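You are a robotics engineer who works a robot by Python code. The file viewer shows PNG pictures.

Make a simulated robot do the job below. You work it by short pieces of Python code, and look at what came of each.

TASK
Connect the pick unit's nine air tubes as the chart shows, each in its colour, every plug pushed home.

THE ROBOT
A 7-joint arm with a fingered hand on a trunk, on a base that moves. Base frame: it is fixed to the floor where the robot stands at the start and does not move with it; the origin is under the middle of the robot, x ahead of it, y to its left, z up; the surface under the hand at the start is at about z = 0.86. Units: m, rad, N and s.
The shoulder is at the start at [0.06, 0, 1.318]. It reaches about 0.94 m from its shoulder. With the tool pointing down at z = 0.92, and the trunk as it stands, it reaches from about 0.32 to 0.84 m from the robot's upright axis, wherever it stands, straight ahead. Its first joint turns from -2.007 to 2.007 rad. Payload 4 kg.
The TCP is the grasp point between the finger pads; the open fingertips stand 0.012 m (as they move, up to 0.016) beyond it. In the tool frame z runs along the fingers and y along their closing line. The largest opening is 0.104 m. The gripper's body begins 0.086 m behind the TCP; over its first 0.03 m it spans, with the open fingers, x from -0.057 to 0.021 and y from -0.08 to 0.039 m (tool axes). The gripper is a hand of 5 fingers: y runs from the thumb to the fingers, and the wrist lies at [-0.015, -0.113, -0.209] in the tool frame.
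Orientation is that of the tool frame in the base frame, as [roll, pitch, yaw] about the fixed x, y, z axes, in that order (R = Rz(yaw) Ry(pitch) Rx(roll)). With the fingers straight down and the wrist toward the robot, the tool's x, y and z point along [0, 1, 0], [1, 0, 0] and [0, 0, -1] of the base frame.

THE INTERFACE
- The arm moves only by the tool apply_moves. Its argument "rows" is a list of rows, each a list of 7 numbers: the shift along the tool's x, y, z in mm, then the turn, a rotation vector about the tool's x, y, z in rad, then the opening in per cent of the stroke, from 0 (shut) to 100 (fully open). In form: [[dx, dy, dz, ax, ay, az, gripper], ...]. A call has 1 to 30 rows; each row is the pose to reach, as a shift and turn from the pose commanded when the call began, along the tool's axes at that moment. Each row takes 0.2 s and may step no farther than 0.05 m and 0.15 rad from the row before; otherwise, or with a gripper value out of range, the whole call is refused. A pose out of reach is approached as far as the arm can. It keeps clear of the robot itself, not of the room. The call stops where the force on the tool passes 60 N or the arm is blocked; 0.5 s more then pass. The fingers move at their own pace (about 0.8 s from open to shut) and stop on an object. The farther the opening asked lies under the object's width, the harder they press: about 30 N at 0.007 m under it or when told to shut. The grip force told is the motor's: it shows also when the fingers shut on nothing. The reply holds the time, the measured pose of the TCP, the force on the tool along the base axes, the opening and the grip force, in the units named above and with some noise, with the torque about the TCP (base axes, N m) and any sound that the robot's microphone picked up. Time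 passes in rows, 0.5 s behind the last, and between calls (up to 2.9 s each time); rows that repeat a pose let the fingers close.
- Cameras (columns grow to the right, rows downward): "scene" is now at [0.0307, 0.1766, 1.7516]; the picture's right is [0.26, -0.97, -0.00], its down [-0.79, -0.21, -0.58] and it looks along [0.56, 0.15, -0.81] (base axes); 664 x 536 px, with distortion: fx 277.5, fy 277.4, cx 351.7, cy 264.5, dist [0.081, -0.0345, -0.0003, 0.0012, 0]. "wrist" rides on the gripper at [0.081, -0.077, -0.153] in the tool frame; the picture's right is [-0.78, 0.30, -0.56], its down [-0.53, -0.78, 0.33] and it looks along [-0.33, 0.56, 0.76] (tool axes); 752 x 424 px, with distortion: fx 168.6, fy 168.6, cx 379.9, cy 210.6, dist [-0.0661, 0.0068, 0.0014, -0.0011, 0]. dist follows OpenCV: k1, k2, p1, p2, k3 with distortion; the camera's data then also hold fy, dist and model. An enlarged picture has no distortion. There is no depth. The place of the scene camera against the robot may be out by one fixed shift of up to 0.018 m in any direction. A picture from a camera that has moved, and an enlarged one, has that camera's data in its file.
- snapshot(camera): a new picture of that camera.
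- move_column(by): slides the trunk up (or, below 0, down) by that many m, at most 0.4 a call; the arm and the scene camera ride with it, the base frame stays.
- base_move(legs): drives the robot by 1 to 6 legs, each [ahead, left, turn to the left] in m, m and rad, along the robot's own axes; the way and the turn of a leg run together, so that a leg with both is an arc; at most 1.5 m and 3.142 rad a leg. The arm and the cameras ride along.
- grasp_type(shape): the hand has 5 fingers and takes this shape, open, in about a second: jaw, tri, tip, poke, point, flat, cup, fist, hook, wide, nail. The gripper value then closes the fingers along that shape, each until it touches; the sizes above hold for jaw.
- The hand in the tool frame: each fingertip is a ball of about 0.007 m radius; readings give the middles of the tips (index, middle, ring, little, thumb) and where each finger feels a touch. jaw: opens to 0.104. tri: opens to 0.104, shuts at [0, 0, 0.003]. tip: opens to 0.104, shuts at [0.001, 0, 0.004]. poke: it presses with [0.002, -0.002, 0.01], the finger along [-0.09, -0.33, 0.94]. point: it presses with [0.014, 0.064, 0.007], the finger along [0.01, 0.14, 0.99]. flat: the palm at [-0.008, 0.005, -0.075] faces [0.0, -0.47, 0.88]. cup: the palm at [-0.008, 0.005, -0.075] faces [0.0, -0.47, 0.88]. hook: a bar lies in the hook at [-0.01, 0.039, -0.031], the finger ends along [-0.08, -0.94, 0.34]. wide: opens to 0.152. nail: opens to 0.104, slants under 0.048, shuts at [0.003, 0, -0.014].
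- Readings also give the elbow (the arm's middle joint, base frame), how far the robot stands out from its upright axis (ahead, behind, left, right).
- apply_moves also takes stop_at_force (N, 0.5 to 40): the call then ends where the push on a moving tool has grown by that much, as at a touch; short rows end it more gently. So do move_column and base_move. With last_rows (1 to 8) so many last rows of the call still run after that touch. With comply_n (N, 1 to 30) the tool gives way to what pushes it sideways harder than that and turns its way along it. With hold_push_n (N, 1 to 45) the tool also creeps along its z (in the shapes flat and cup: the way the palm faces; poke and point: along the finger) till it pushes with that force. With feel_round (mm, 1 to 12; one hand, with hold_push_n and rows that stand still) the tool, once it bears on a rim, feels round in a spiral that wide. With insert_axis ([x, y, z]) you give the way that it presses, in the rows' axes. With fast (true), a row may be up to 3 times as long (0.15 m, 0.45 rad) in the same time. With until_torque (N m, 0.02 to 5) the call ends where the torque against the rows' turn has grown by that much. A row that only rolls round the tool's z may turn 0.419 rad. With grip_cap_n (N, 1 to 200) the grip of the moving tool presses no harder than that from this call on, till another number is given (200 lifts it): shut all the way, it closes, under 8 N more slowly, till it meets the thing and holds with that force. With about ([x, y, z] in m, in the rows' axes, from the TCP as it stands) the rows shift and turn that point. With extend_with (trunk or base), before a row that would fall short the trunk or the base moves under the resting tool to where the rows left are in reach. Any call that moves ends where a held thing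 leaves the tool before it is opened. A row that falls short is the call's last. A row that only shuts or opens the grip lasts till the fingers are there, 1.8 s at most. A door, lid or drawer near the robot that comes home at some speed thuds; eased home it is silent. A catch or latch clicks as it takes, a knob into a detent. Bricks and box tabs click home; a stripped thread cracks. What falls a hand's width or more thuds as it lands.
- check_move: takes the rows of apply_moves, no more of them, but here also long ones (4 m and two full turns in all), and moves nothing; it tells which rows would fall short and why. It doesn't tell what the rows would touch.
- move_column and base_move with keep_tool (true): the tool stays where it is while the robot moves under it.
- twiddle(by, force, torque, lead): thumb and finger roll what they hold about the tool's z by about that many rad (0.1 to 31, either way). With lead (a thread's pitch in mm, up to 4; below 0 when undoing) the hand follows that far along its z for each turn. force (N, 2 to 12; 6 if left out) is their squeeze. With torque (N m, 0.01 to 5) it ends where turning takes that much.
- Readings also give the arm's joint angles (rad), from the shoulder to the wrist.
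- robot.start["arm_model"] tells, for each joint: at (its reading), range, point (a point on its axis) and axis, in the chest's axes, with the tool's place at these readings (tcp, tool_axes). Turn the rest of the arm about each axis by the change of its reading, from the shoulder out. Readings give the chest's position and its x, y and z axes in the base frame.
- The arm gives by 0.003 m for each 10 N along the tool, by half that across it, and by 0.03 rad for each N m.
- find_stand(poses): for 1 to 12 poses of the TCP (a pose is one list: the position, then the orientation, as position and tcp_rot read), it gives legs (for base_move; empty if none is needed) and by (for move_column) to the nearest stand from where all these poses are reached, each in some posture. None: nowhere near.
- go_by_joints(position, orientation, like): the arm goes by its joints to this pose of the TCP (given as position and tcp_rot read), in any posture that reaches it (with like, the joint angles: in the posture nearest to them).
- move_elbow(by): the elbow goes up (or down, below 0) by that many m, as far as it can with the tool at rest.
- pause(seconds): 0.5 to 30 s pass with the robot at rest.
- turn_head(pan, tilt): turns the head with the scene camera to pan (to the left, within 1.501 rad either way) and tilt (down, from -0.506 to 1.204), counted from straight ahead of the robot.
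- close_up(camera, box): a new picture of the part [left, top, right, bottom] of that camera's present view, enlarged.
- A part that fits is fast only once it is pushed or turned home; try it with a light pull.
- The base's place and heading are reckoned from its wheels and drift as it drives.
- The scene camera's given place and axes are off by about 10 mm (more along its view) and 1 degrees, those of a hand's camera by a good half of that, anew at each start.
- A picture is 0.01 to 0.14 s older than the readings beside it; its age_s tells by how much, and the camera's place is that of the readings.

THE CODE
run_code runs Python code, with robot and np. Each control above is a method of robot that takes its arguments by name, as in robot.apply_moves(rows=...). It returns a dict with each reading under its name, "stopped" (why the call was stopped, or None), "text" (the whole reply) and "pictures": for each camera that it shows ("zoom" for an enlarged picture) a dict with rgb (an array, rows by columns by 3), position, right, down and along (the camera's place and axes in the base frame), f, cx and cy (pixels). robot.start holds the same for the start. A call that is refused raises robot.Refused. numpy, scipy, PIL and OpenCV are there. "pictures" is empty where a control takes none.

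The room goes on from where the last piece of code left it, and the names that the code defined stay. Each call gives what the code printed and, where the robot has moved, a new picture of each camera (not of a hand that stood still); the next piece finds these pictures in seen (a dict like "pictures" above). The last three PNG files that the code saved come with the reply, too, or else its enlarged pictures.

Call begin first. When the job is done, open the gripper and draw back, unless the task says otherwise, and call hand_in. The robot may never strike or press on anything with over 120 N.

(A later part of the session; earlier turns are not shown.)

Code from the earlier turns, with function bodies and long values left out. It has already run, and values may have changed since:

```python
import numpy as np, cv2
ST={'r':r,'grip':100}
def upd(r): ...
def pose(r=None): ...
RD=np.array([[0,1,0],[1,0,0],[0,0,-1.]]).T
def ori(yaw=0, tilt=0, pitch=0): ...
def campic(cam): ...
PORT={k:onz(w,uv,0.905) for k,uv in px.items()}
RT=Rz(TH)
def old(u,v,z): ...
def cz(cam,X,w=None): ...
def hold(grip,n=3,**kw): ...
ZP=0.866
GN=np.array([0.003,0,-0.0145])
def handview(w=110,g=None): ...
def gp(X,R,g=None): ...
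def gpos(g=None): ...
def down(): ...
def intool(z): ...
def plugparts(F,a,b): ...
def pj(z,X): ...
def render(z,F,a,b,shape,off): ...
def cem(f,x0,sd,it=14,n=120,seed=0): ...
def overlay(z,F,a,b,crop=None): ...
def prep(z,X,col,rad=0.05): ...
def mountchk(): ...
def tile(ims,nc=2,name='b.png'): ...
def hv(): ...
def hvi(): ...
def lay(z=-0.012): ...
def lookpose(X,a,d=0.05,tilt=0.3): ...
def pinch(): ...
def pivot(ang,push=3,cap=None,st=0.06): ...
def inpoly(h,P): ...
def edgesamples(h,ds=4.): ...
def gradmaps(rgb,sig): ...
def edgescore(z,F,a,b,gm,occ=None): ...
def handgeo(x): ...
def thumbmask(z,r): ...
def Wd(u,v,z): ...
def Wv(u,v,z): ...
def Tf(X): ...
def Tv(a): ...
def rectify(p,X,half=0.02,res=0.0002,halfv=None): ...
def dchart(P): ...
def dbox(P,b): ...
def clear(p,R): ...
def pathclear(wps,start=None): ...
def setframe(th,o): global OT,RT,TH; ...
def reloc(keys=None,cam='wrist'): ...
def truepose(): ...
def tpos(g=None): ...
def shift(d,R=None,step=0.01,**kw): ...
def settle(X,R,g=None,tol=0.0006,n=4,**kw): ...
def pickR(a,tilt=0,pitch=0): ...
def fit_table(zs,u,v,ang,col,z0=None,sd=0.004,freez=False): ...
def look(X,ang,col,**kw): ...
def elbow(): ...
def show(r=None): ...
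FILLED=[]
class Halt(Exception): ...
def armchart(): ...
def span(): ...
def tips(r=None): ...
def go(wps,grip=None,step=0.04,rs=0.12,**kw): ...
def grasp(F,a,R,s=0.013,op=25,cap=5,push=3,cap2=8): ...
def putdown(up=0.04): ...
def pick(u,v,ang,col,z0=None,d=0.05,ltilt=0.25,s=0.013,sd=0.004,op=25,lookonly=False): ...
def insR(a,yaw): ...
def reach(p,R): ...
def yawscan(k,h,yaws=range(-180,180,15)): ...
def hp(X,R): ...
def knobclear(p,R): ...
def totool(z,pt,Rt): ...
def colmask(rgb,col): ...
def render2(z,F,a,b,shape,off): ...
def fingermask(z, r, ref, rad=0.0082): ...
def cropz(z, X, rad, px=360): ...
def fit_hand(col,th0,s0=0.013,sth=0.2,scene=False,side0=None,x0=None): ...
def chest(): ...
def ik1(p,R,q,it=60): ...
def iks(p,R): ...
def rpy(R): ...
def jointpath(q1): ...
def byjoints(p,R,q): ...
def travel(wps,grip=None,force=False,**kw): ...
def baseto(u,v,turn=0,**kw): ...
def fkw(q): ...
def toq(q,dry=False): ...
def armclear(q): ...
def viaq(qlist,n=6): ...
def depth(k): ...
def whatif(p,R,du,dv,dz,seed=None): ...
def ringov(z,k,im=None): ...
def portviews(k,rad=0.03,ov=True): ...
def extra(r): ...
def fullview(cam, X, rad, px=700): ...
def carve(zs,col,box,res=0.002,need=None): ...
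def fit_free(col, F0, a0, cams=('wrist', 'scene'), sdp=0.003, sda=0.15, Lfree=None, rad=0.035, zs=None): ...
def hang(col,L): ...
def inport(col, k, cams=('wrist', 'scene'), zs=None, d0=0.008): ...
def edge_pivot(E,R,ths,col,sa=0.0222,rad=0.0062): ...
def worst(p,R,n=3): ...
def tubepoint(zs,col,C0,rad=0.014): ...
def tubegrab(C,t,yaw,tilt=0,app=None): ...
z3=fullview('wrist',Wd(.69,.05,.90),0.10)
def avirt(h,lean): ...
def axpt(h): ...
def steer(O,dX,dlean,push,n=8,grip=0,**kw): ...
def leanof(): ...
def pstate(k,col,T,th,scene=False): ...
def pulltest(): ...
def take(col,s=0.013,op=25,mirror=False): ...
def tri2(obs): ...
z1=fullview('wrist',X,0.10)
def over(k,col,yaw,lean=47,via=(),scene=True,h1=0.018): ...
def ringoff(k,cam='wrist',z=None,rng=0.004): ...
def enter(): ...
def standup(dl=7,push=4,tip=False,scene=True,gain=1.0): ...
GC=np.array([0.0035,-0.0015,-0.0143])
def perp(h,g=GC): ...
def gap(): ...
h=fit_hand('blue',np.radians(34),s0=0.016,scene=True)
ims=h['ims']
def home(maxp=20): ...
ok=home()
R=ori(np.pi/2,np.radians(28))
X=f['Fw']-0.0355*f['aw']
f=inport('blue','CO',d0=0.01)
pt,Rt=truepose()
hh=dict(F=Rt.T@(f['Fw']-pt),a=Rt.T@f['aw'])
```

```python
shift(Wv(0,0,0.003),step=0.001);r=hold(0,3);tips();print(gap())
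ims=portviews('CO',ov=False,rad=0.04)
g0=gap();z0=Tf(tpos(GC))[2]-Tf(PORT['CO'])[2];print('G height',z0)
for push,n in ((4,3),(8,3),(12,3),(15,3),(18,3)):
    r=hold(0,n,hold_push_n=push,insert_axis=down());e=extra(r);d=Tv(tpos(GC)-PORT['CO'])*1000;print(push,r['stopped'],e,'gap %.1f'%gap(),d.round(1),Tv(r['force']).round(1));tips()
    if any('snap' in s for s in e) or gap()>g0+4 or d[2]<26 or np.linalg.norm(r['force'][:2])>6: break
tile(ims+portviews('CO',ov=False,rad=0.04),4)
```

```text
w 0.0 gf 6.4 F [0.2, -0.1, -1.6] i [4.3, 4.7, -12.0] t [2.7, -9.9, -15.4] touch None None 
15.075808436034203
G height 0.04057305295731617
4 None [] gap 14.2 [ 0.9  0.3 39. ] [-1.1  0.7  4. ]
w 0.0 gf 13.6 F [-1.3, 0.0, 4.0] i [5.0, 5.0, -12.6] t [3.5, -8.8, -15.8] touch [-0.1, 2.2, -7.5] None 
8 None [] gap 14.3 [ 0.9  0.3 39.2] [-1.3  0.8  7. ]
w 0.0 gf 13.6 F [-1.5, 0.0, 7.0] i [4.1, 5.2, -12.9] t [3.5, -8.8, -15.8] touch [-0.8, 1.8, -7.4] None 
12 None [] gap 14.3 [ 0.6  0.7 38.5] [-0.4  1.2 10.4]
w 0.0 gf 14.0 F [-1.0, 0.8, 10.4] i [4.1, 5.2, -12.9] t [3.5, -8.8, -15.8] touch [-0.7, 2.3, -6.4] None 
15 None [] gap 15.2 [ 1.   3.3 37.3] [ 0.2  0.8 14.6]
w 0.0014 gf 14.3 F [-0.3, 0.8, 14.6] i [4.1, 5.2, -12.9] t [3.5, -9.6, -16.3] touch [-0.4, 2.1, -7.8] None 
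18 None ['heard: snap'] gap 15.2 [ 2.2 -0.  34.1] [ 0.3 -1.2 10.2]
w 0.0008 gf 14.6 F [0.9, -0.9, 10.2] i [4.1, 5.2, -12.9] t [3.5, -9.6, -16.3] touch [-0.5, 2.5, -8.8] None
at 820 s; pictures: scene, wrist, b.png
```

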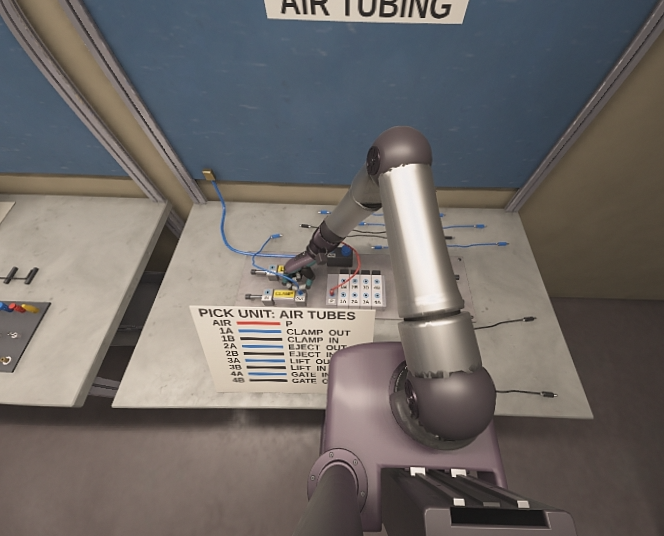

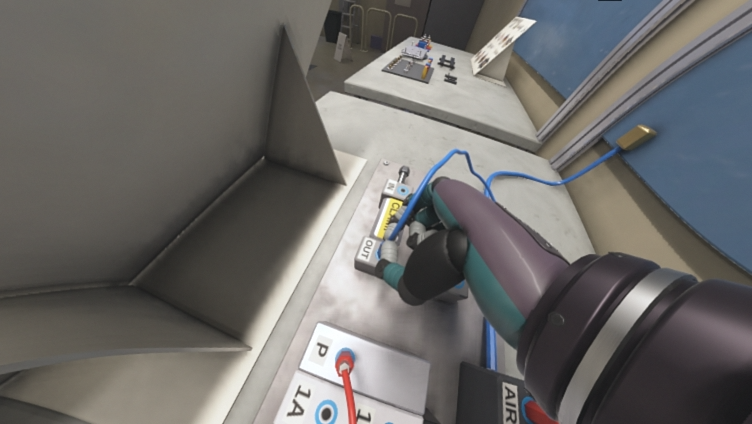

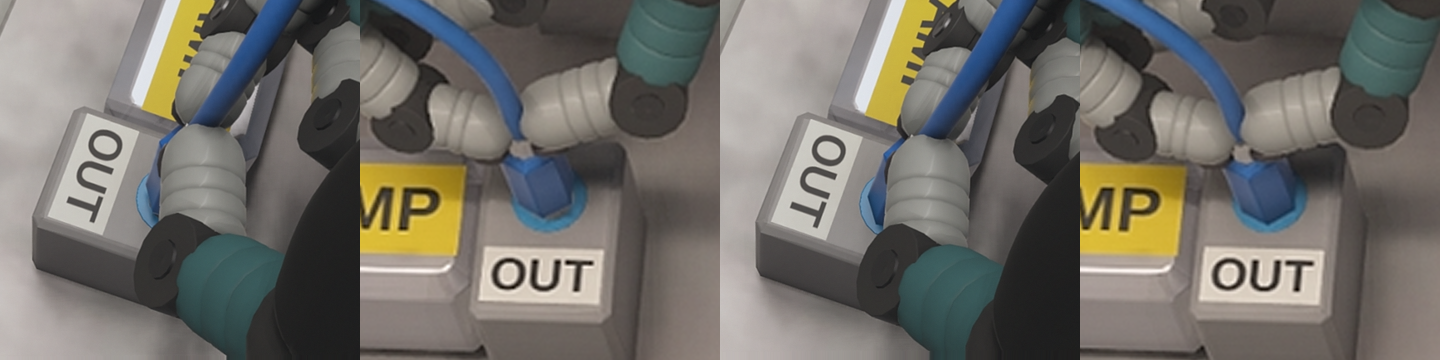

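```python
shift(Wv(0,0,0.003),step=0.002);hold(24,3);FILLED.append('CO')
p,R=pose()
r=go([(p+Wv(.022,0,.006),R),(p+Wv(.035,-.02,.06),R)],step=0.012);show()
f=inport('blue','CO',d0=0.011)
z2=fullview('scene',Wd(.72,.36,.9),0.18)
tile(f['ims']+[z2['rgb']],3)
```

```text
G [0.5906 0.2796 1.0099] F [-0.3, -0.3, -0.7] elbow [0.544 0.056 1.467] arm-chart 0.199 q [-0.19, 1.063, 0.227, 1.55, -2.398, -0.901, 1.478] 
CO depth 14.3 mm, top leans u 0.0 v 2.6 deg, roll -8, off [-0.8 -0.9] score 690
at 825 s; pictures: scene, wrist, b.png
```

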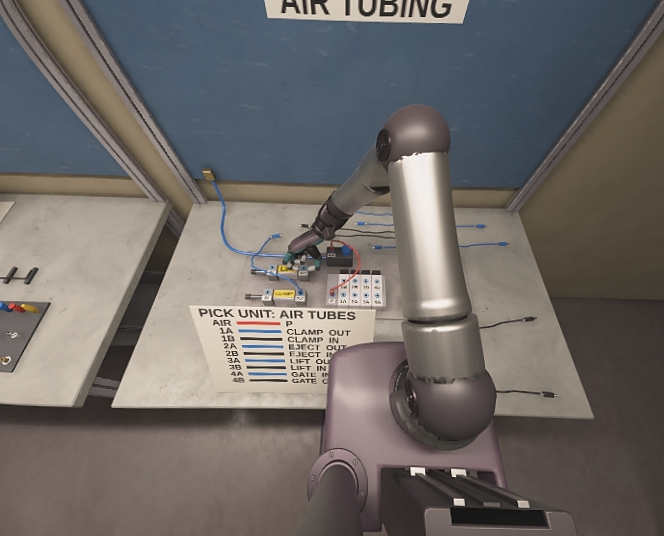

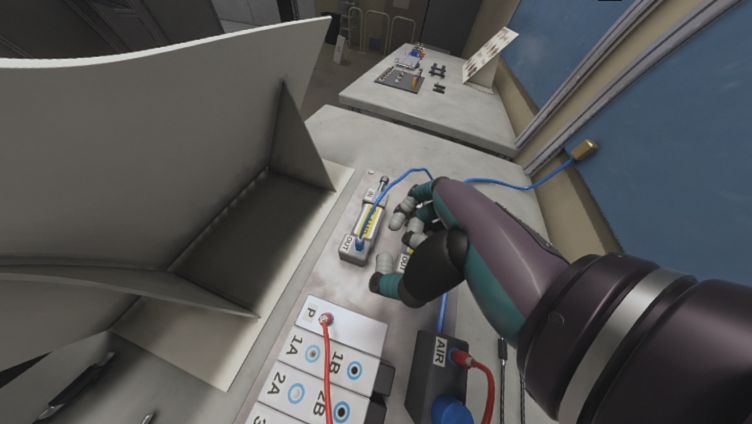

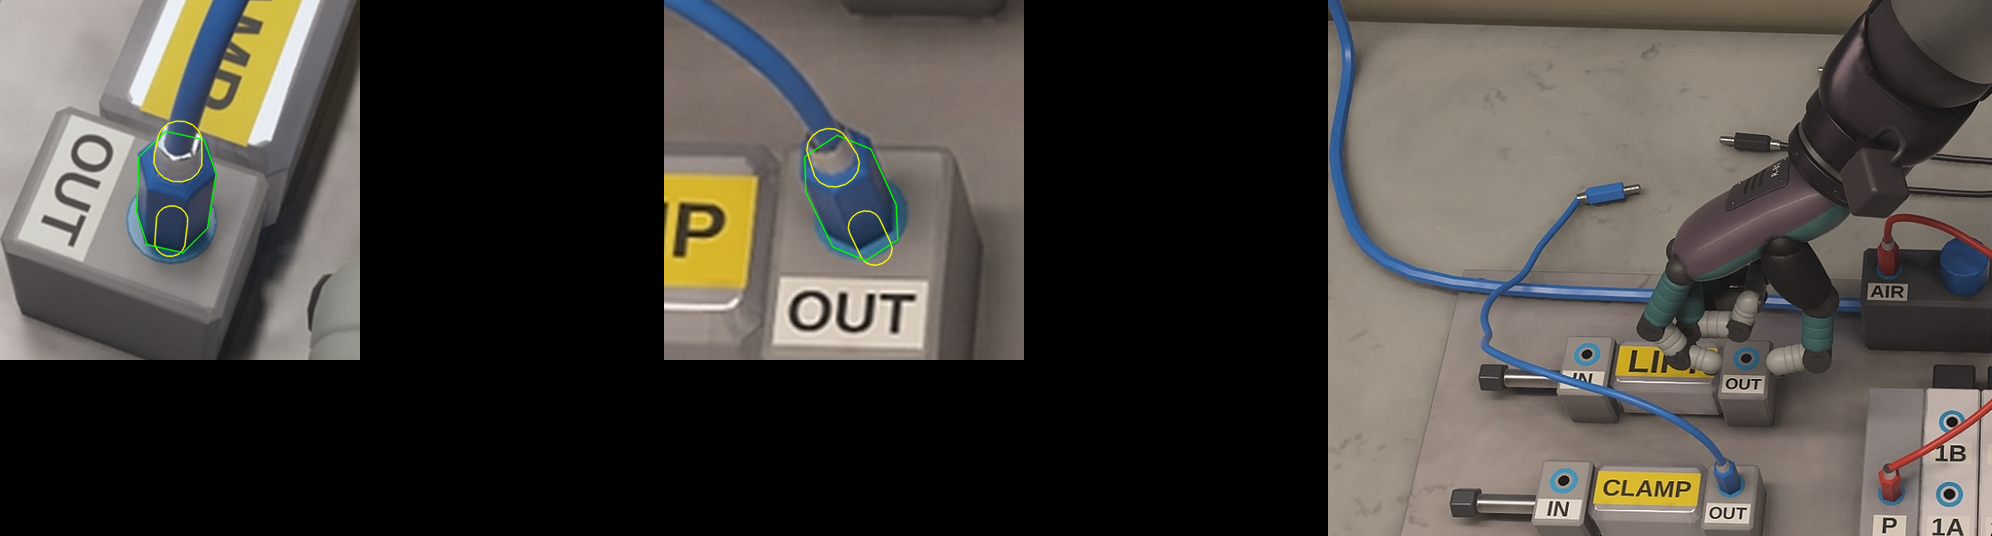

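```python
def onplane(z,uv,zz=ZP):
    Rc=np.array([z['right'],z['down'],z['along']]);d=Rc.T@np.array([(uv[0]-z['cx'])/z['f'],(uv[1]-z['cy'])/z['f'],1]);o=np.array(z['position']);return Tf(o+d*(zz-o[2])/d[2])
m=onplane(z2,(1606-1328,194));t=onplane(z2,(1638-1328,189));ang=np.degrees(np.arctan2(t[1]-m[1],t[0]-m[0]));print(m,ang)
travel([gp(Wd(.68,.30,1.08),ori(1.0,0.1)),gp(Wd(.79,.38,1.0),ori(0.25,-0.1))],grip=45);show()
pick(m[0],m[1],ang,'blue',sd=0.006,lookonly=True);show()
```

```text
[0.8059 0.425  0.866 ] -76.98120744234758
G [0.7891 0.3793 0.9986] F [0.7, 0.3, 0.7] elbow [0.376 0.315 1.37 ] arm-chart 0.131 q [-1.166, 1.361, -0.913, 1.244, -2.025, -0.393, 2.969] 
fit mid [0.806 0.424 0.866] ang -75.3 el 0.0 score 0.70 397
G [0.7838 0.4296 0.91  ] F [0.6, 0.1, -0.1] elbow [0.453 0.276 1.346] arm-chart 0.111 q [-0.92, 1.438, -0.492, 1.1, -1.351, -0.194, 2.283]
at 832 s; pictures: scene, wrist, b.png
```

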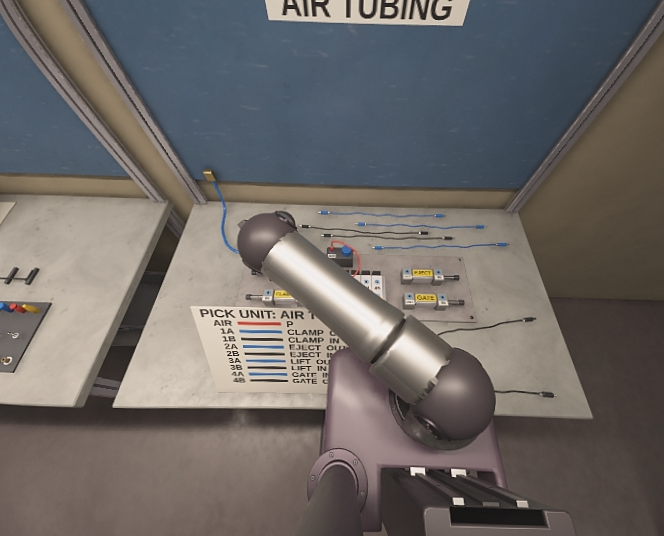

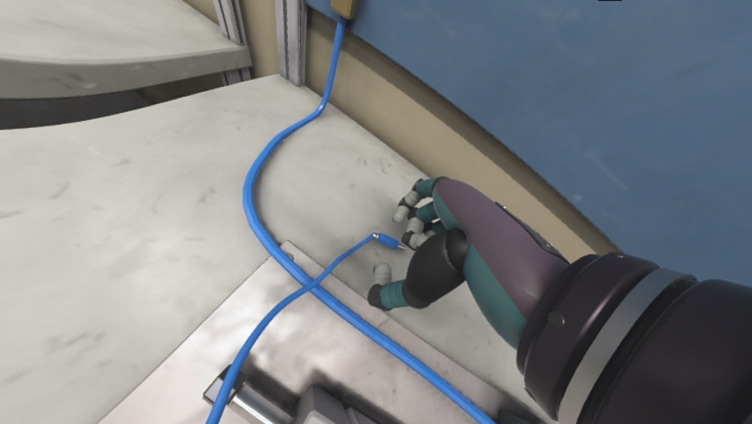

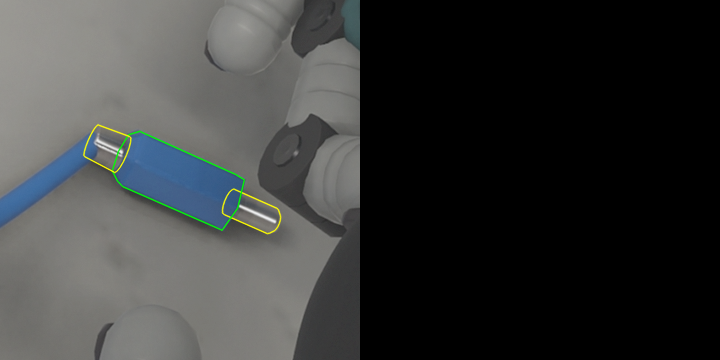

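```python
upd(robot.move_elbow(by=0.1));show()
ims=take('blue');show()
travel([gp(Wd(.79,.41,.98),ori(0.26,0)),gp(Wd(.72,.30,1.08),ori(0.3,0)),gp(Wd(.66,.10,1.08),ori(0.2,0)),gp(Wd(.625,.01,1.01),ori(0.05,0)),gp(Wd(.612,.008,.945),ori(0,0))],step=0.02);span();show()
ST['h']=fit_hand('blue',1.7,s0=.014)
z2=fullview('scene',Wd(.62,.2,.93),0.2)
tile(ims+[ST['h']['im'],z2['rgb']],3)
```

```text
G [0.784  0.4301 0.9107] F [-0.3, -0.2, 0.0] elbow [0.482 0.248 1.362] arm-chart 0.129 q [-0.801, 1.384, -0.265, 1.105, -1.388, -0.068, 2.11] 
w 0.0096 gf 4.5 F [0.3, 0.2, 2.2] i [2.9, 10.7, -13.5] t [3.0, -14.3, -15.7] touch [4.2, 7.6, -12.3] [2.1, -7.7, -13.3] 
G-C [-0.9  0.5  0.9]
w 0.0087 gf 5.1 F [-0.2, -1.0, 0.2] i [2.5, 9.5, -14.6] t [2.8, -12.8, -14.9] touch [4.4, 4.9, -13.3] [2.0, -8.8, -13.4] 
w 0.0068 gf 7.9 F [-0.2, 0.3, -0.6] i [2.5, 9.5, -14.6] t [1.6, -12.6, -15.6] touch [2.2, 4.8, -10.0] [1.1, -6.7, -10.7] 
hand fit: s 9.5 theta 97.5 side -0.4 roll 28.9 off [-0.6 -0.7  4.2] tip [-19.8  -2.4 -13.7] score 529 spread 0.4mm 
G [0.8042 0.4222 0.8801] F [-0.2, 0.3, -0.6] elbow [0.528 0.203 1.326] arm-chart 0.135 q [-0.618, 1.487, 0.157, 0.899, -1.269, 0.363, 1.461] 
G [0.6133 0.0081 0.946 ] F [0.5, -0.1, -0.4] elbow [ 0.501 -0.193  1.437] arm-chart 0.044 q [0.637, 1.162, 0.569, 2.253, -2.871, 0.834, 2.353] 
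hand fit: s 9.8 theta 100.1 side -2.9 roll 30.0 off [-0.6 -1.2  3.9] tip [-18.9  -4.1 -15.2] score 525 spread 0.7mm
at 857 s; pictures: scene, wrist, b.png
```

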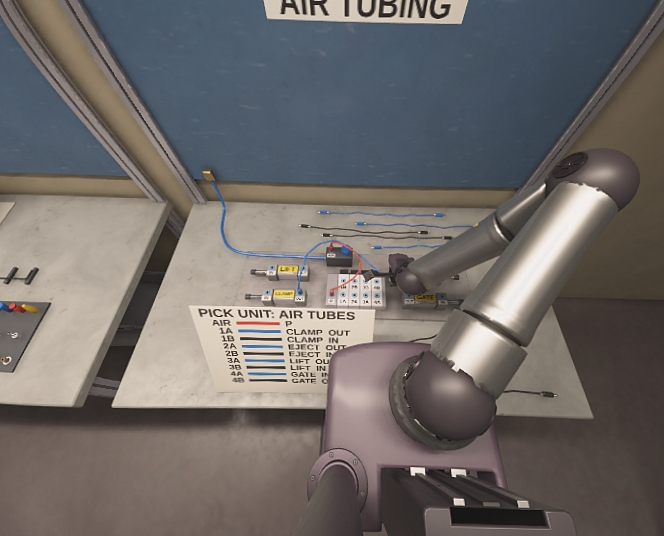

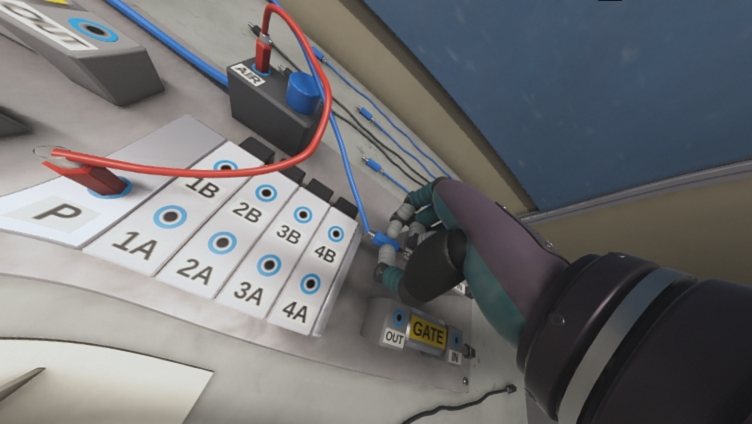

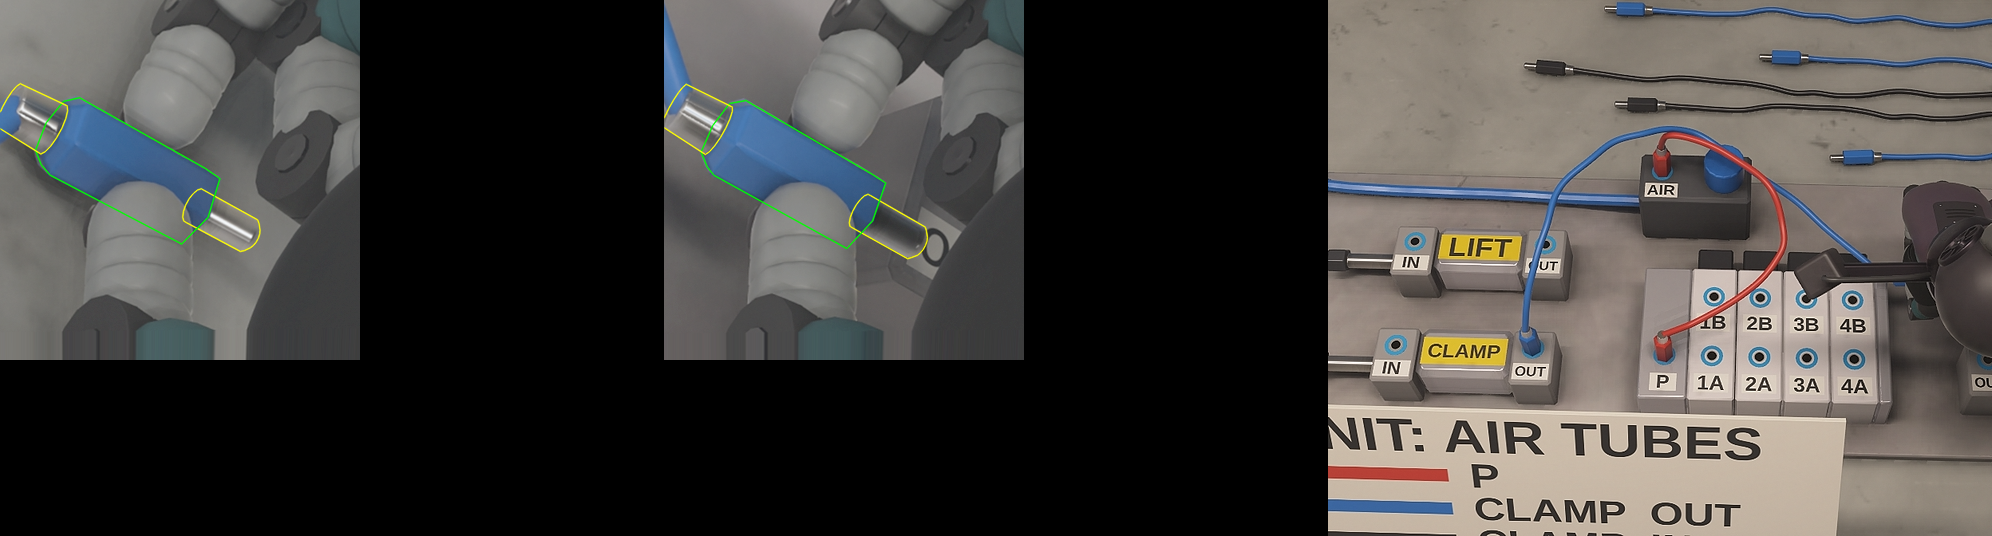

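```python
travel([gp(Wd(.64,.03,1.03),ori(0.1,0)),gp(Wd(.69,.13,1.16),ori(0.3,0))],step=0.02);span();show()
tg=gp(Wd(.56,.17,1.22),ori(1.0,0.1));S=iks(*tg);print(np.round(S,2))
def qpath(qt,n=6):
    q0=np.array(ST['r']['joint angles'])
    for t in np.linspace(0,1,n+1)[1:]:
        p,R=fkw(q0+(np.array(qt)-q0)*t);G=p+R@GN;Rl=(RT@RD).T@R
        print(Tf(G).round(3),'z',Tv(R[:,2]).round(2),'y',Tv(R[:,1]).round(2),clear(p,R)['chart'])
for q in S:
    if q[4]<0 and q[5]<0: print(q.round(2));qpath(q)
z2=fullview('scene',Wd(.62,.2,1.0),0.25);tile([z2['rgb']],1)
```

```text
G [0.6918 0.1329 1.1588] F [0.0, 0.8, 0.0] elbow [0.363 0.052 1.623] arm-chart 0.217 q [-0.421, 0.389, -0.211, 2.061, -1.974, -0.112, 1.963] 
[[ 1.01  0.35  1.35  2.21  0.36  0.44 -1.01]
 [ 0.67  0.16  0.91  2.21  0.78  0.55 -1.37]
 [ 0.3   0.12  0.52  2.21  0.88  0.6  -1.45]
 [-0.04  0.1   0.16  2.21  0.94  0.63 -1.49]
 [-0.43  0.1  -0.24  2.21  0.99  0.66 -1.53]
 [-1.    0.15 -0.85  2.21 -2.06 -0.74  1.54]
 [-0.25  0.1  -0.06  2.21 -2.18 -0.65  1.63]
 [ 1.08  0.58  1.53  2.21  2.86 -0.43  2.7 ]]
[-1.    0.15 -0.85  2.21 -2.06 -0.74  1.54]
[0.672 0.14  1.171] z [-0.01 -0.02 -1.  ] y [ 0.91  0.41 -0.01] 0.199
[0.652 0.147 1.18 ] z [-0.02 -0.02 -1.  ] y [ 0.86  0.51 -0.03] 0.186
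[0.631 0.153 1.19 ] z [-0.04 -0.01 -1.  ] y [ 0.79  0.61 -0.04] 0.173
[0.608 0.159 1.2  ] z [-0.05  0.   -1.  ] y [ 0.72  0.7  -0.03] 0.161
[0.585 0.165 1.21 ] z [-0.06  0.02 -1.  ] y [ 0.63  0.77 -0.02] 0.151
[0.56 0.17 1.22] z [-0.08  0.05 -1.  ] y [0.54 0.84 0.  ] 0.142
[-0.25  0.1  -0.06  2.21 -2.18 -0.65  1.63]
[0.672 0.142 1.172] z [-0.01  0.02 -1.  ] y [ 0.92  0.4  -0.01] 0.199
[0.652 0.151 1.181] z [-0.03  0.03 -1.  ] y [ 0.86  0.51 -0.01] 0.186
[0.631 0.158 1.191] z [-0.05  0.04 -1.  ] y [ 0.8   0.6  -0.01] 0.173
[0.608 0.164 1.201] z [-0.06  0.05 -1.  ] y [ 0.72  0.69 -0.01] 0.161
[0.584 0.168 1.211] z [-0.07  0.05 -1.  ] y [ 0.64  0.77 -0.01] 0.151
[0.56 0.17 1.22] z [-0.08  0.05 -1.  ] y [0.54 0.84 0.  ] 0.142
at 862 s; pictures: scene, wrist, b.png
```

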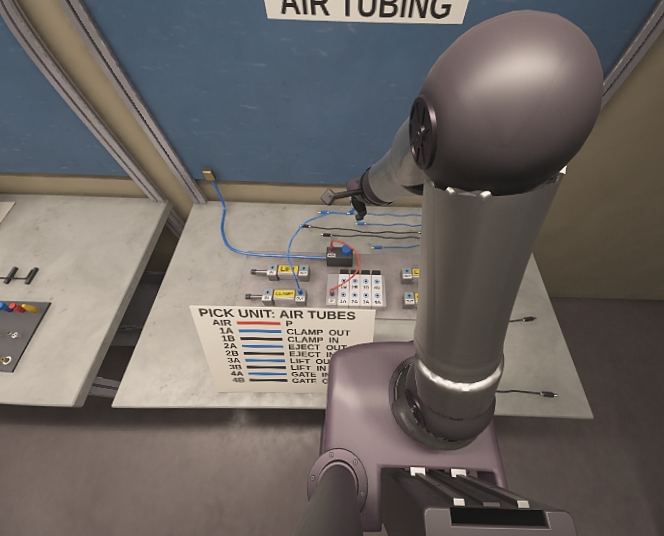

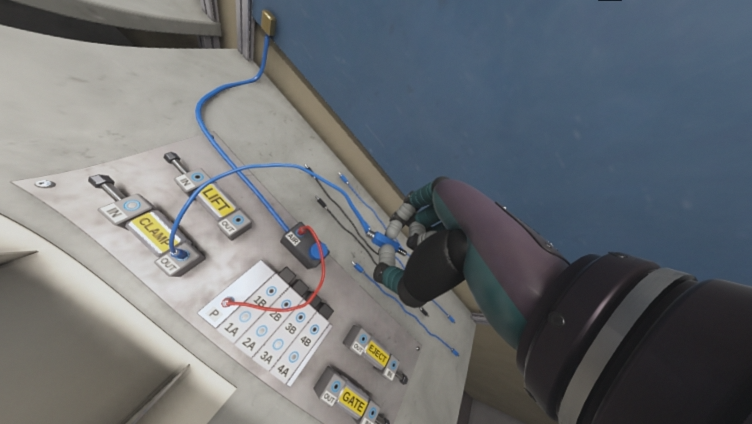

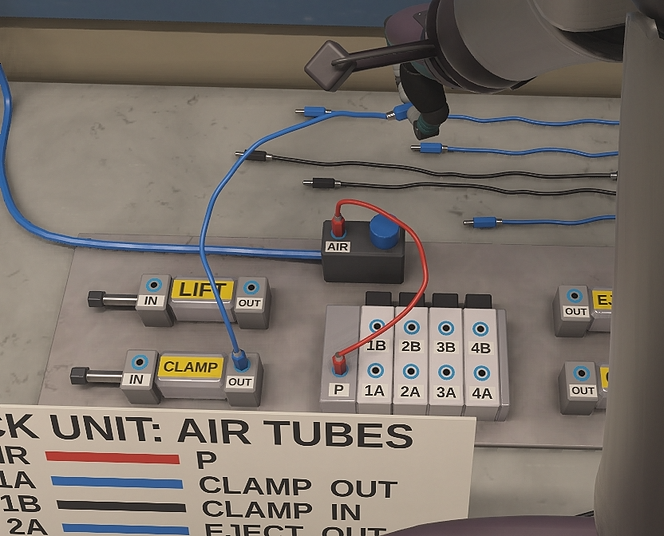

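```python
travel([gp(Wd(.60,.08,1.235),ori(0.5,0)),gp(Wd(.51,.0,1.15),ori(0.6,0)),gp(Wd(.53,-.05,1.04),ori(0.6,0)),gp(Wd(.60,-.02,.97),ori(0.2,0)),gp(Wd(.612,.008,.945),ori(0,0))],step=0.02);span();show()
ST['h']=fit_hand('blue',1.7,s0=.010)
z2=fullview('scene',Wd(.60,.17,.95),0.2)
tile([ST['h']['im'],z2['rgb']],3)
```

```text
G [0.6113 0.0057 0.9459] F [-1.2, -1.1, 0.2] elbow [ 0.536 -0.002  1.488] arm-chart 0.044 q [0.003, 0.998, -0.031, 2.257, -0.049, -0.764, 0.03] 
hand fit: s 10.0 theta 109.1 side -4.6 roll 31.6 off [-1.6 -1.   4.8] tip [-19.5  -4.4 -17. ] score 522 spread 0.5mm
at 873 s; pictures: scene, wrist, b.png
```

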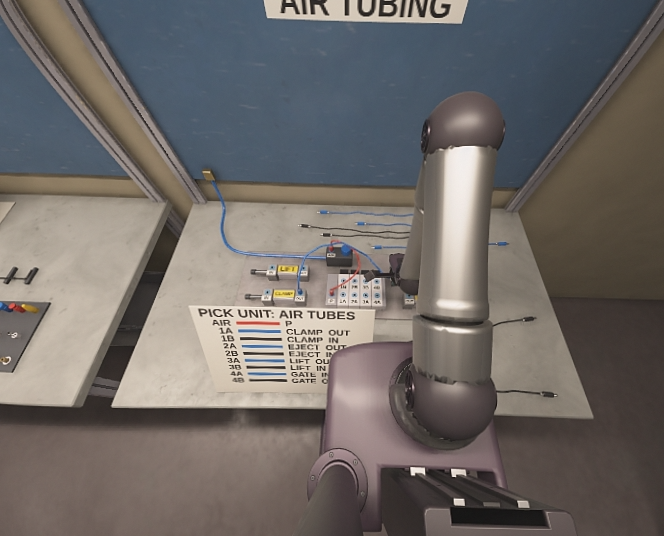

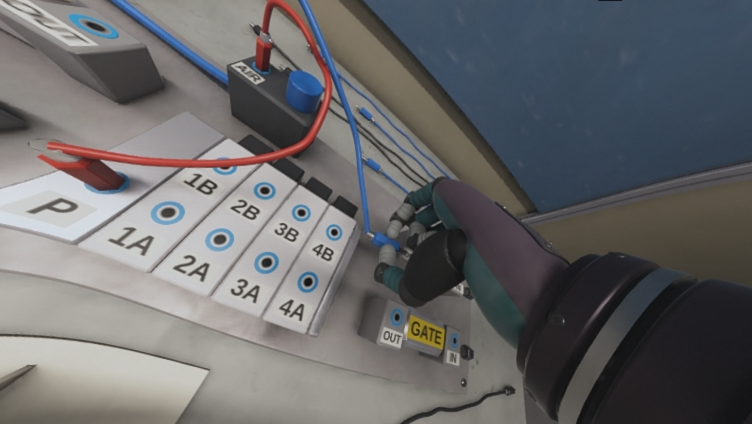

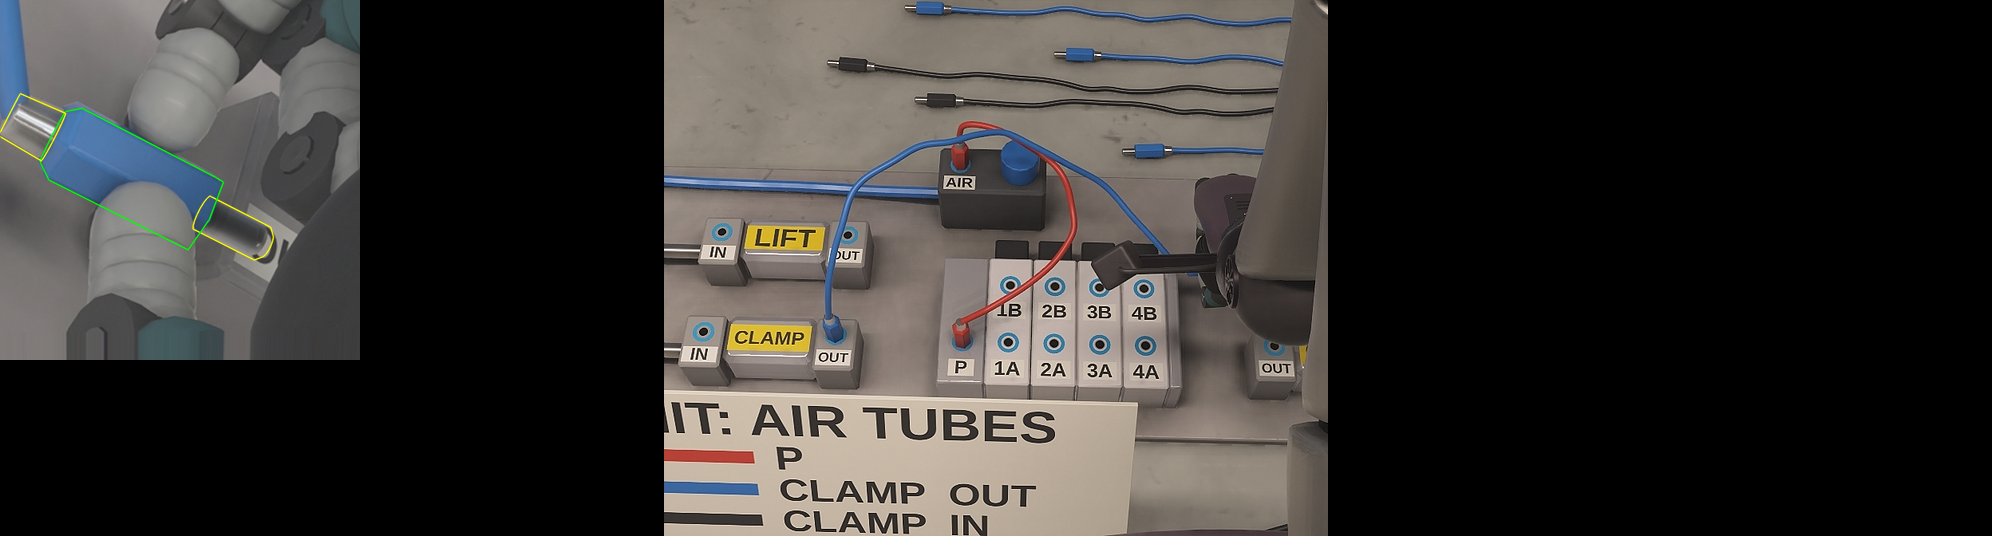

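```python
off,scr=ringoff('B4')
E=Wd(.612,.0265,.9145)+off
ims=edge_pivot(E,ori(0,0),[38],'blue',sa=.0298,rad=.004);show()
shift(Wv(0,-0.005,0),step=0.003);shift(Wv(0,-0.003,0.045),step=0.012);span()
h=fit_hand('blue',ST['h']['th'],s0=ST['h']['s']);ST['h']=h
tile(ims+[h['im'],hvi()],3)
R=insR(avirt(h,np.radians(47)),np.radians(45))
print(clear(*hp(PORT['A1'],R)),worst(*hp(PORT['A1'],R)))
```

```text
ring B4 wrist off mm 0.8 -0.2 score 93.6
w 0.0067 gf 8.4 F [1.0, -0.2, 1.5] i [3.6, 10.0, -14.3] t [1.8, -14.3, -14.0] touch [2.1, 4.8, -12.0] [1.2, -8.7, -9.9] 
edge in tool [ 17.    1.9 -13.3] aim [ 15.3   0.  -13.1]
hand fit: s 13.5 theta 54.6 side 2.4 roll 17.6 off [0.9 0.1 1.3] tip [-17.2  -1.    1.9] score 259 spread 0.1mm 
G [0.6133 0.0116 0.9061] F [1.0, -0.2, 1.5] elbow [ 0.561 -0.005  1.446] arm-chart 0.043 q [0.009, 1.136, -0.014, 2.18, -0.031, -0.82, 0.023] 
hand fit: s 12.3 theta 55.1 side -0.6 roll 15.0 off [1.  0.3 1.4] tip [-16.1  -2.8   1.2] score 380 spread 0.1mm 
{'chart': 0.061, 'wall': 0.329, 'table': 0.059, 'unit': 0.004, 'plugs': 0.009} [(0, 15, 0.004), (0, 12, 0.0096), (0, 16, 0.0108)]
at 882 s; pictures: scene, wrist, b.png
```

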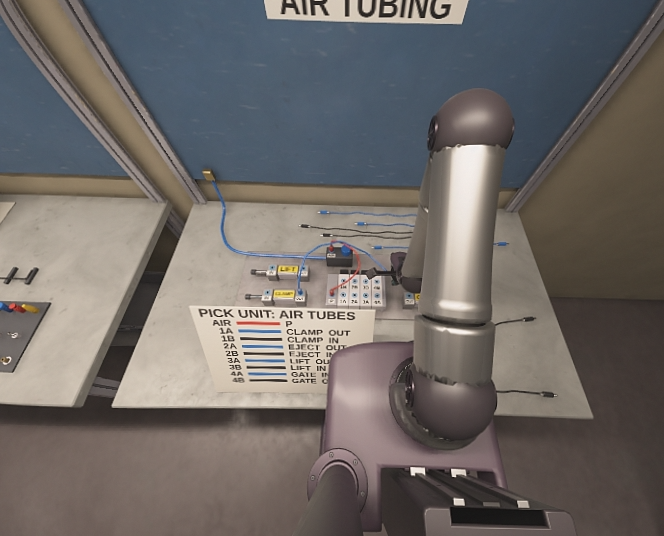

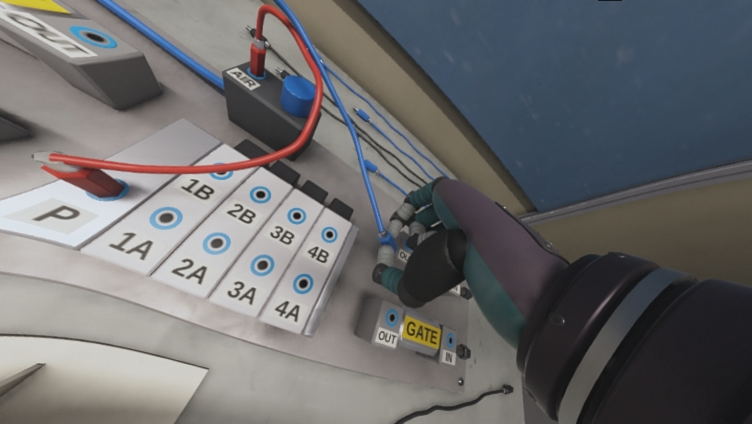

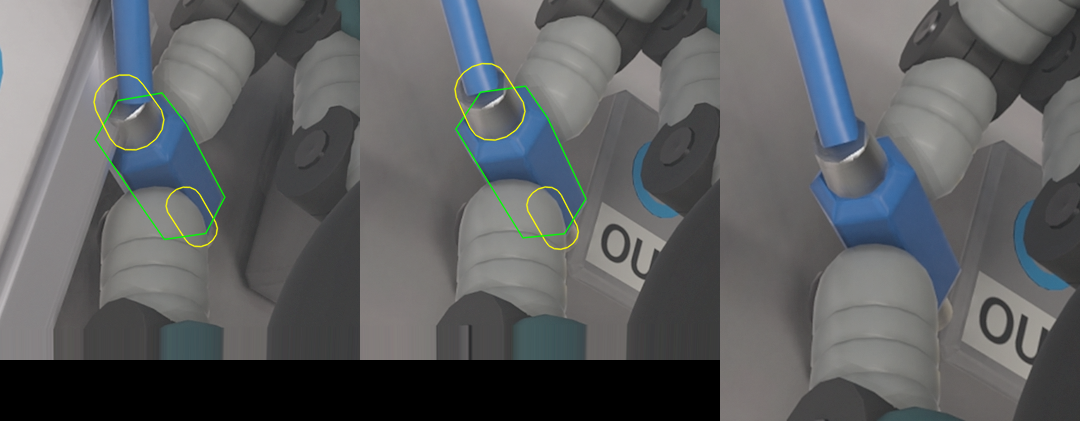

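```python
ST['off']=Wv(0.0007,-0.001,-0.0008)
over('A1','blue',45,lean=42,via=[(Wd(.59,.0,.95),ori(0.4,0.35)),(Wd(.545,.05,.935),None),(Wd(.545,.12,.925),None)],h1=0.008)
```

```text
hand fit: s 13.7 theta 58.3 side 0.5 roll 15.8 off [1.  0.2 1.7] tip [-17.8  -1.7   0.8] score 633 spread 0.5mm [1.2 0.6]
ring A1 wrist off mm -0.1 -2.3 score 31.4
hand fit: s 14.1 theta 59.0 side -0.3 roll 14.9 off [ 0.9 -0.4  1.5] tip [-17.8  -2.    0.5] score 687 spread 0.4mm [0.5 0.4]
ring A1 wrist off mm 0.1 -1.2 score 30.1
tip-port mm [-0.7 -2.8  5.8] F [ 0.8 -0.2 -0.2] T [0.01, 0.02, -0.04] 
G [0.549  0.1636 0.9459] F [0.8, 0.3, -0.2] elbow [ 0.551 -0.123  1.413] arm-chart 0.105 q [0.374, 1.241, 0.328, 1.944, -1.817, -0.621, 1.051] 
{'chart': 0.05, 'wall': 0.332, 'table': 0.07, 'unit': 0.014, 'plugs': 0.009}
at 891 s; pictures: scene, wrist, b.png
```

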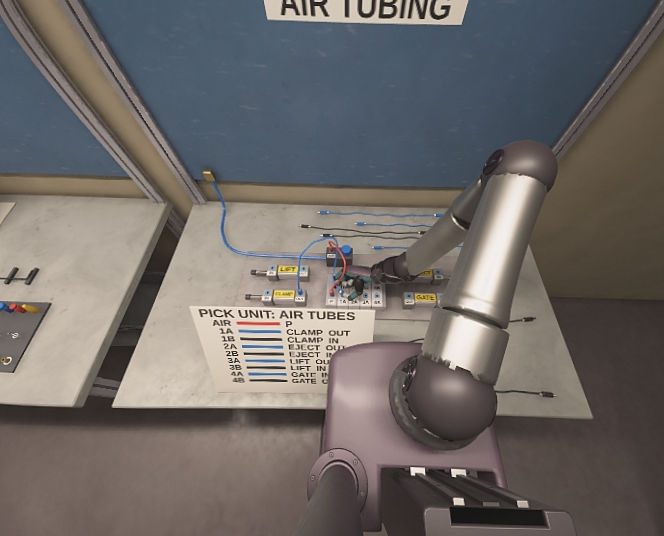

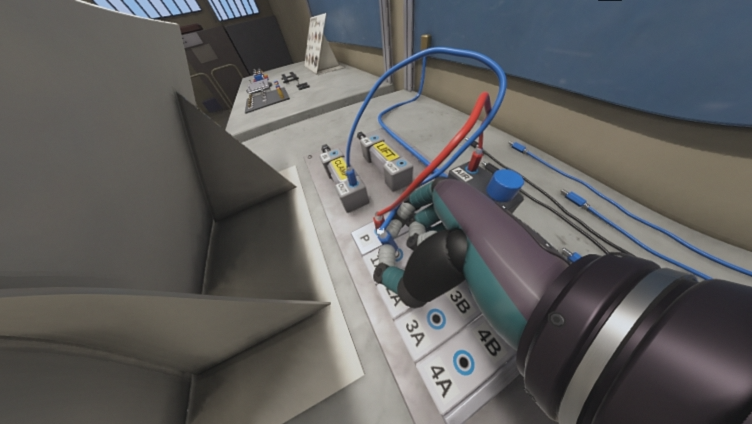

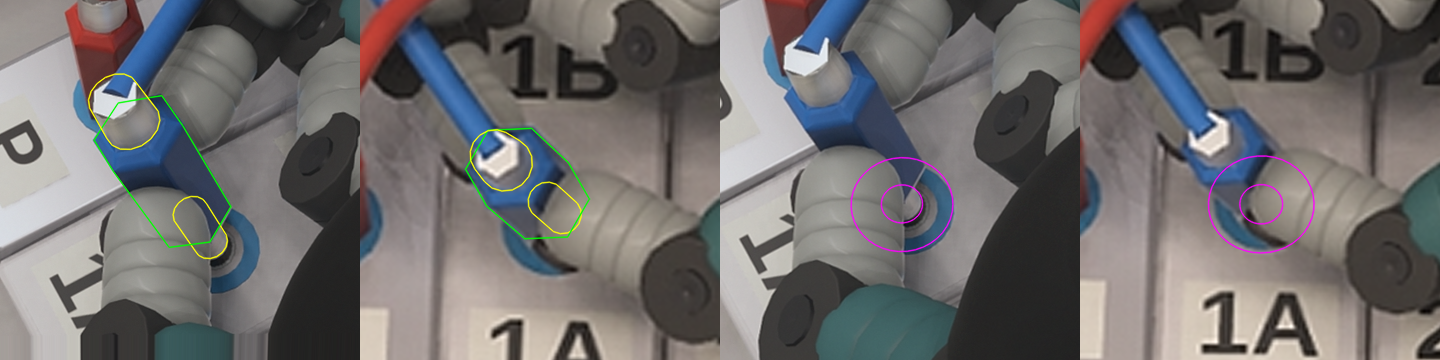

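```python
ZT=intool(campic('wrist'))
def picpose(z):
    Rw=np.array([z['right'],z['down'],z['along']]);Rc=np.array([ZT['right'],ZT['down'],ZT['along']]);Rt=Rw.T@Rc
    return np.array(z['position'])-Rt@ZT['position'],Rt
def relerr(k,g):
    X=PORT[k];z=cropz(cz('wrist',X),X,0.02);off,scr=ringoff(k,z=z);pt,Rt=picpose(z)
    if scr<12: off=ST['off'];print('ring not seen')
    else: ST['off']=0.5*ST['off']+0.5*off;ST['T']=PORT[k]+ST['off']
    return pt+Rt@g-(X+off),scr
def align(hgt=0.003,tol=0.0007,n=3):
    k=ST['k'];h=ST['h']
    for i in range(n+1):
        e,scr=relerr(k,h['tip']);print('tip-ring',(Tv(e)*1000).round(1))
        d=np.array([0,0,hgt])-e
        if (np.linalg.norm(d[:2])<tol and abs(d[2])<0.0015) or i==n: break
        shift(d,step=0.002)
    return e
pt,Rt=picpose(cz('wrist',PORT['A1']));print((pt-truepose()[0])*1000,(pt-pose()[0])*1000)
def enter():
    k=ST['k'];h=ST['h'];e=align();ST['z0']=gpos()[2]-e[2]
    r=shift(np.array([0,0,-0.003-e[2]]),step=0.001,stop_at_force=3.5);print((r['stopped'] or '')[:20])
    r=hold(0,3,hold_push_n=3,insert_axis=down());e2,scr=relerr(k,h['tip']);print('tip-ring',(Tv(e2)*1000).round(1),'by arm %.1f'%((gpos()[2]-ST['z0'])*1000),Tv(r['force']).round(1))
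    return Tv(e2)*1000
d=enter()
tile(portviews('A1',ov=False),4)
```

```text
[ 0.  0. -0.] [-1.2291  0.0484  0.5471]
ring A1 wrist off mm 0.1 -1.2 score 30.1
tip-ring [ -9.3 -49.9  -6.2]
ring A1 wrist off mm -1.2 -1.3 score 10.8
ring not seen
tip-ring [ -8.3 -49.7   3.1]
ring A1 wrist off mm 0.2 -1.6 score 62.7
tip-ring [ -7.2 -47.7  13.4]
ring A1 wrist off mm 4.4 4.4 score 0.0
ring not seen
tip-ring [ -3.5 -40.   31.7]
stopped in row 5: th
ring A1 wrist off mm 4.4 4.4 score 0.0
ring not seen
tip-ring [ -3.4 -40.5  30.5] by arm 30.5 [ 2.4 -1.6  3.7]
at 910 s; pictures: scene, wrist, b.png
```

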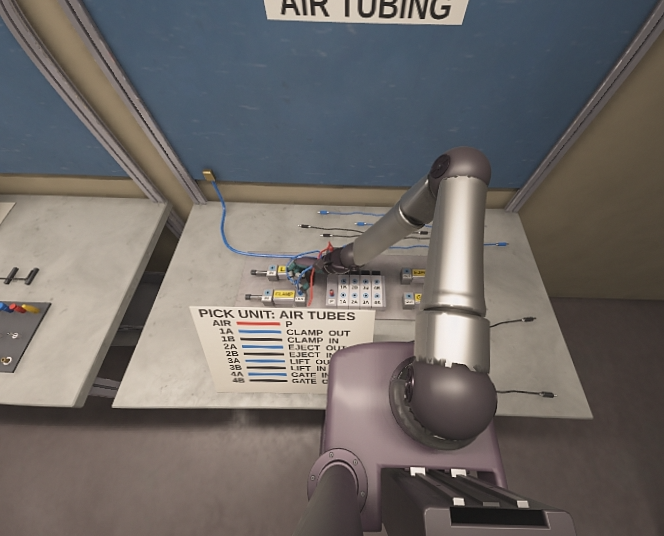

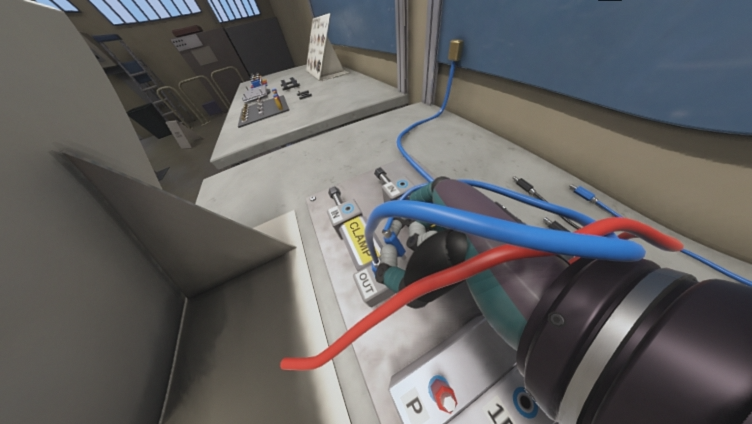

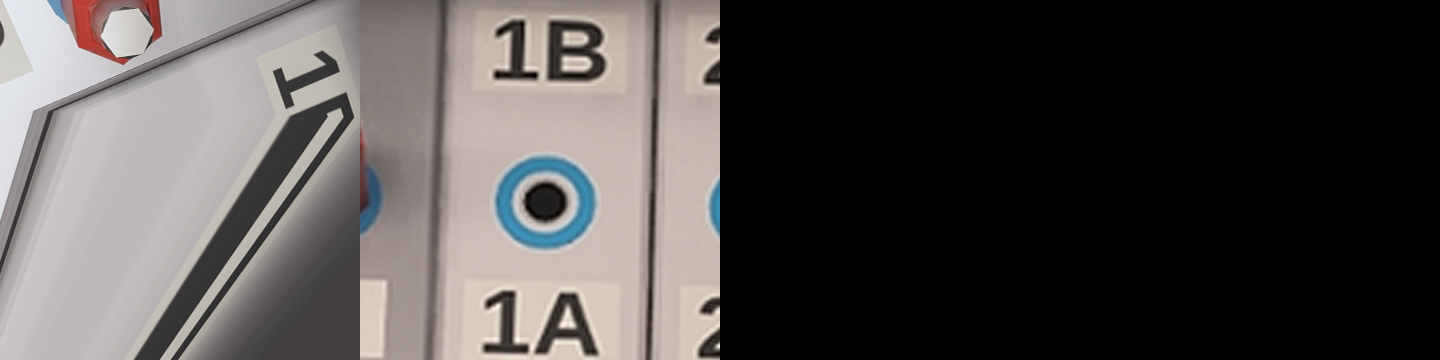

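```python
show();tips();print(ST['r']['text'])
z2=fullview('scene',Wd(.58,.24,.96),0.12);z3=fullview('scene',Wd(.55,.2,.93),0.04)
z1=fullview('wrist',Wd(.551,.198,.94),0.03)
tile([z2['rgb'],z3['rgb'],z1['rgb']],2)
```

```text
Traceback (most recent call last):
  File "code150", line 2, in <module>
    show();tips();print(ST['r']['text'])
    ~~~~^^
TypeError: unsupported operand type(s) for -: 'float' and 'dict'
at 910 s; pictures: none, as the robot has not moved
```

```python
CAMTOOL=ZT;ZT=0.86
def picpose(z):
    Rw=np.array([z['right'],z['down'],z['along']]);Rc=np.array([CAMTOOL['right'],CAMTOOL['down'],CAMTOOL['along']]);Rt=Rw.T@Rc
    return np.array(z['position'])-Rt@CAMTOOL['position'],Rt
def relerr(k,g):
    X=PORT[k];z0=cz('wrist',X);pt,Rt=picpose(z0);assert np.linalg.norm(pt-pose()[0])<0.006
    z=cropz(z0,X,0.02);off,scr=ringoff(k,z=z)
    if scr<12: off=ST['off'];print('ring not seen')
    else: ST['off']=0.5*ST['off']+0.5*off;ST['T']=PORT[k]+ST['off']
    return pt+Rt@g-(X+off),scr
show();tips();print(ST['r']['text'])
z2=fullview('scene',Wd(.58,.24,.96),0.12);z3=fullview('scene',Wd(.55,.2,.93),0.04)
z1=fullview('wrist',Wd(.551,.198,.94),0.03)
tile([z2['rgb'],z3['rgb'],z1['rgb']],2)
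```

```text
G [0.5754 0.3122 0.9455] F [2.9, -0.1, 3.7] elbow [ 0.581 -0.047  1.38 ] arm-chart 0.101 q [0.134, 1.34, 0.546, 1.789, -1.567, -0.403, 1.037] 
w 0.0058 gf 8.2 F [2.9, -0.1, 3.7] i [3.9, 8.6, -14.1] t [0.6, -11.2, -15.9] touch [4.0, 5.0, -13.5] [1.3, -12.4, -12.8] 
time_s: 910.3
position: [0.3258, 0.5652, 0.9327]
tcp_rot: [-3.137, -0.736, 2.898]
force: [2.9, -0.1, 3.7]
mean force: [2.62, -0.32, 1.76]
wrist_torque: [-0.08, 0.02, 0.07]
gripper_width: 0.0058
grip_force: 8.2
shape: nail
fingertips: [[0.0039, 0.0086, -0.0141], [-0.0083, -0.003, -0.0574], [-0.0254, -0.0045, -0.0649], [-0.0371, -0.0061, -0.0698], [0.0006, -0.0112, -0.0159]]
touch: [[0.004, 0.005, -0.0135], -, -, -, [0.0013, -0.0124, -0.0128]]
joint angles: [0.134, 1.34, 0.546, 1.789, -1.567, -0.403, 1.037]
elbow: [0.5213, 0.2593, 1.377]
joints allow a turn about the tool's z of: [3.84, -5.411]
trunk travel left (down, up): [-0.88, 0.11]
robot x, y, heading: [0.1552, 0.0929, 0.537]
stands out: [0.478, 0.276, 0.348, 0.276]
chest position: [0.1597, 0.0932, 1.3006]
chest axes: [[0.857, 0.5154, -0.0019], [-0.5154, 0.857, -0.0006], [0.0014, 0.0015, 1.0]]
head pan, tilt: [0.0, 1.052]
at 910 s; pictures: b.png
```

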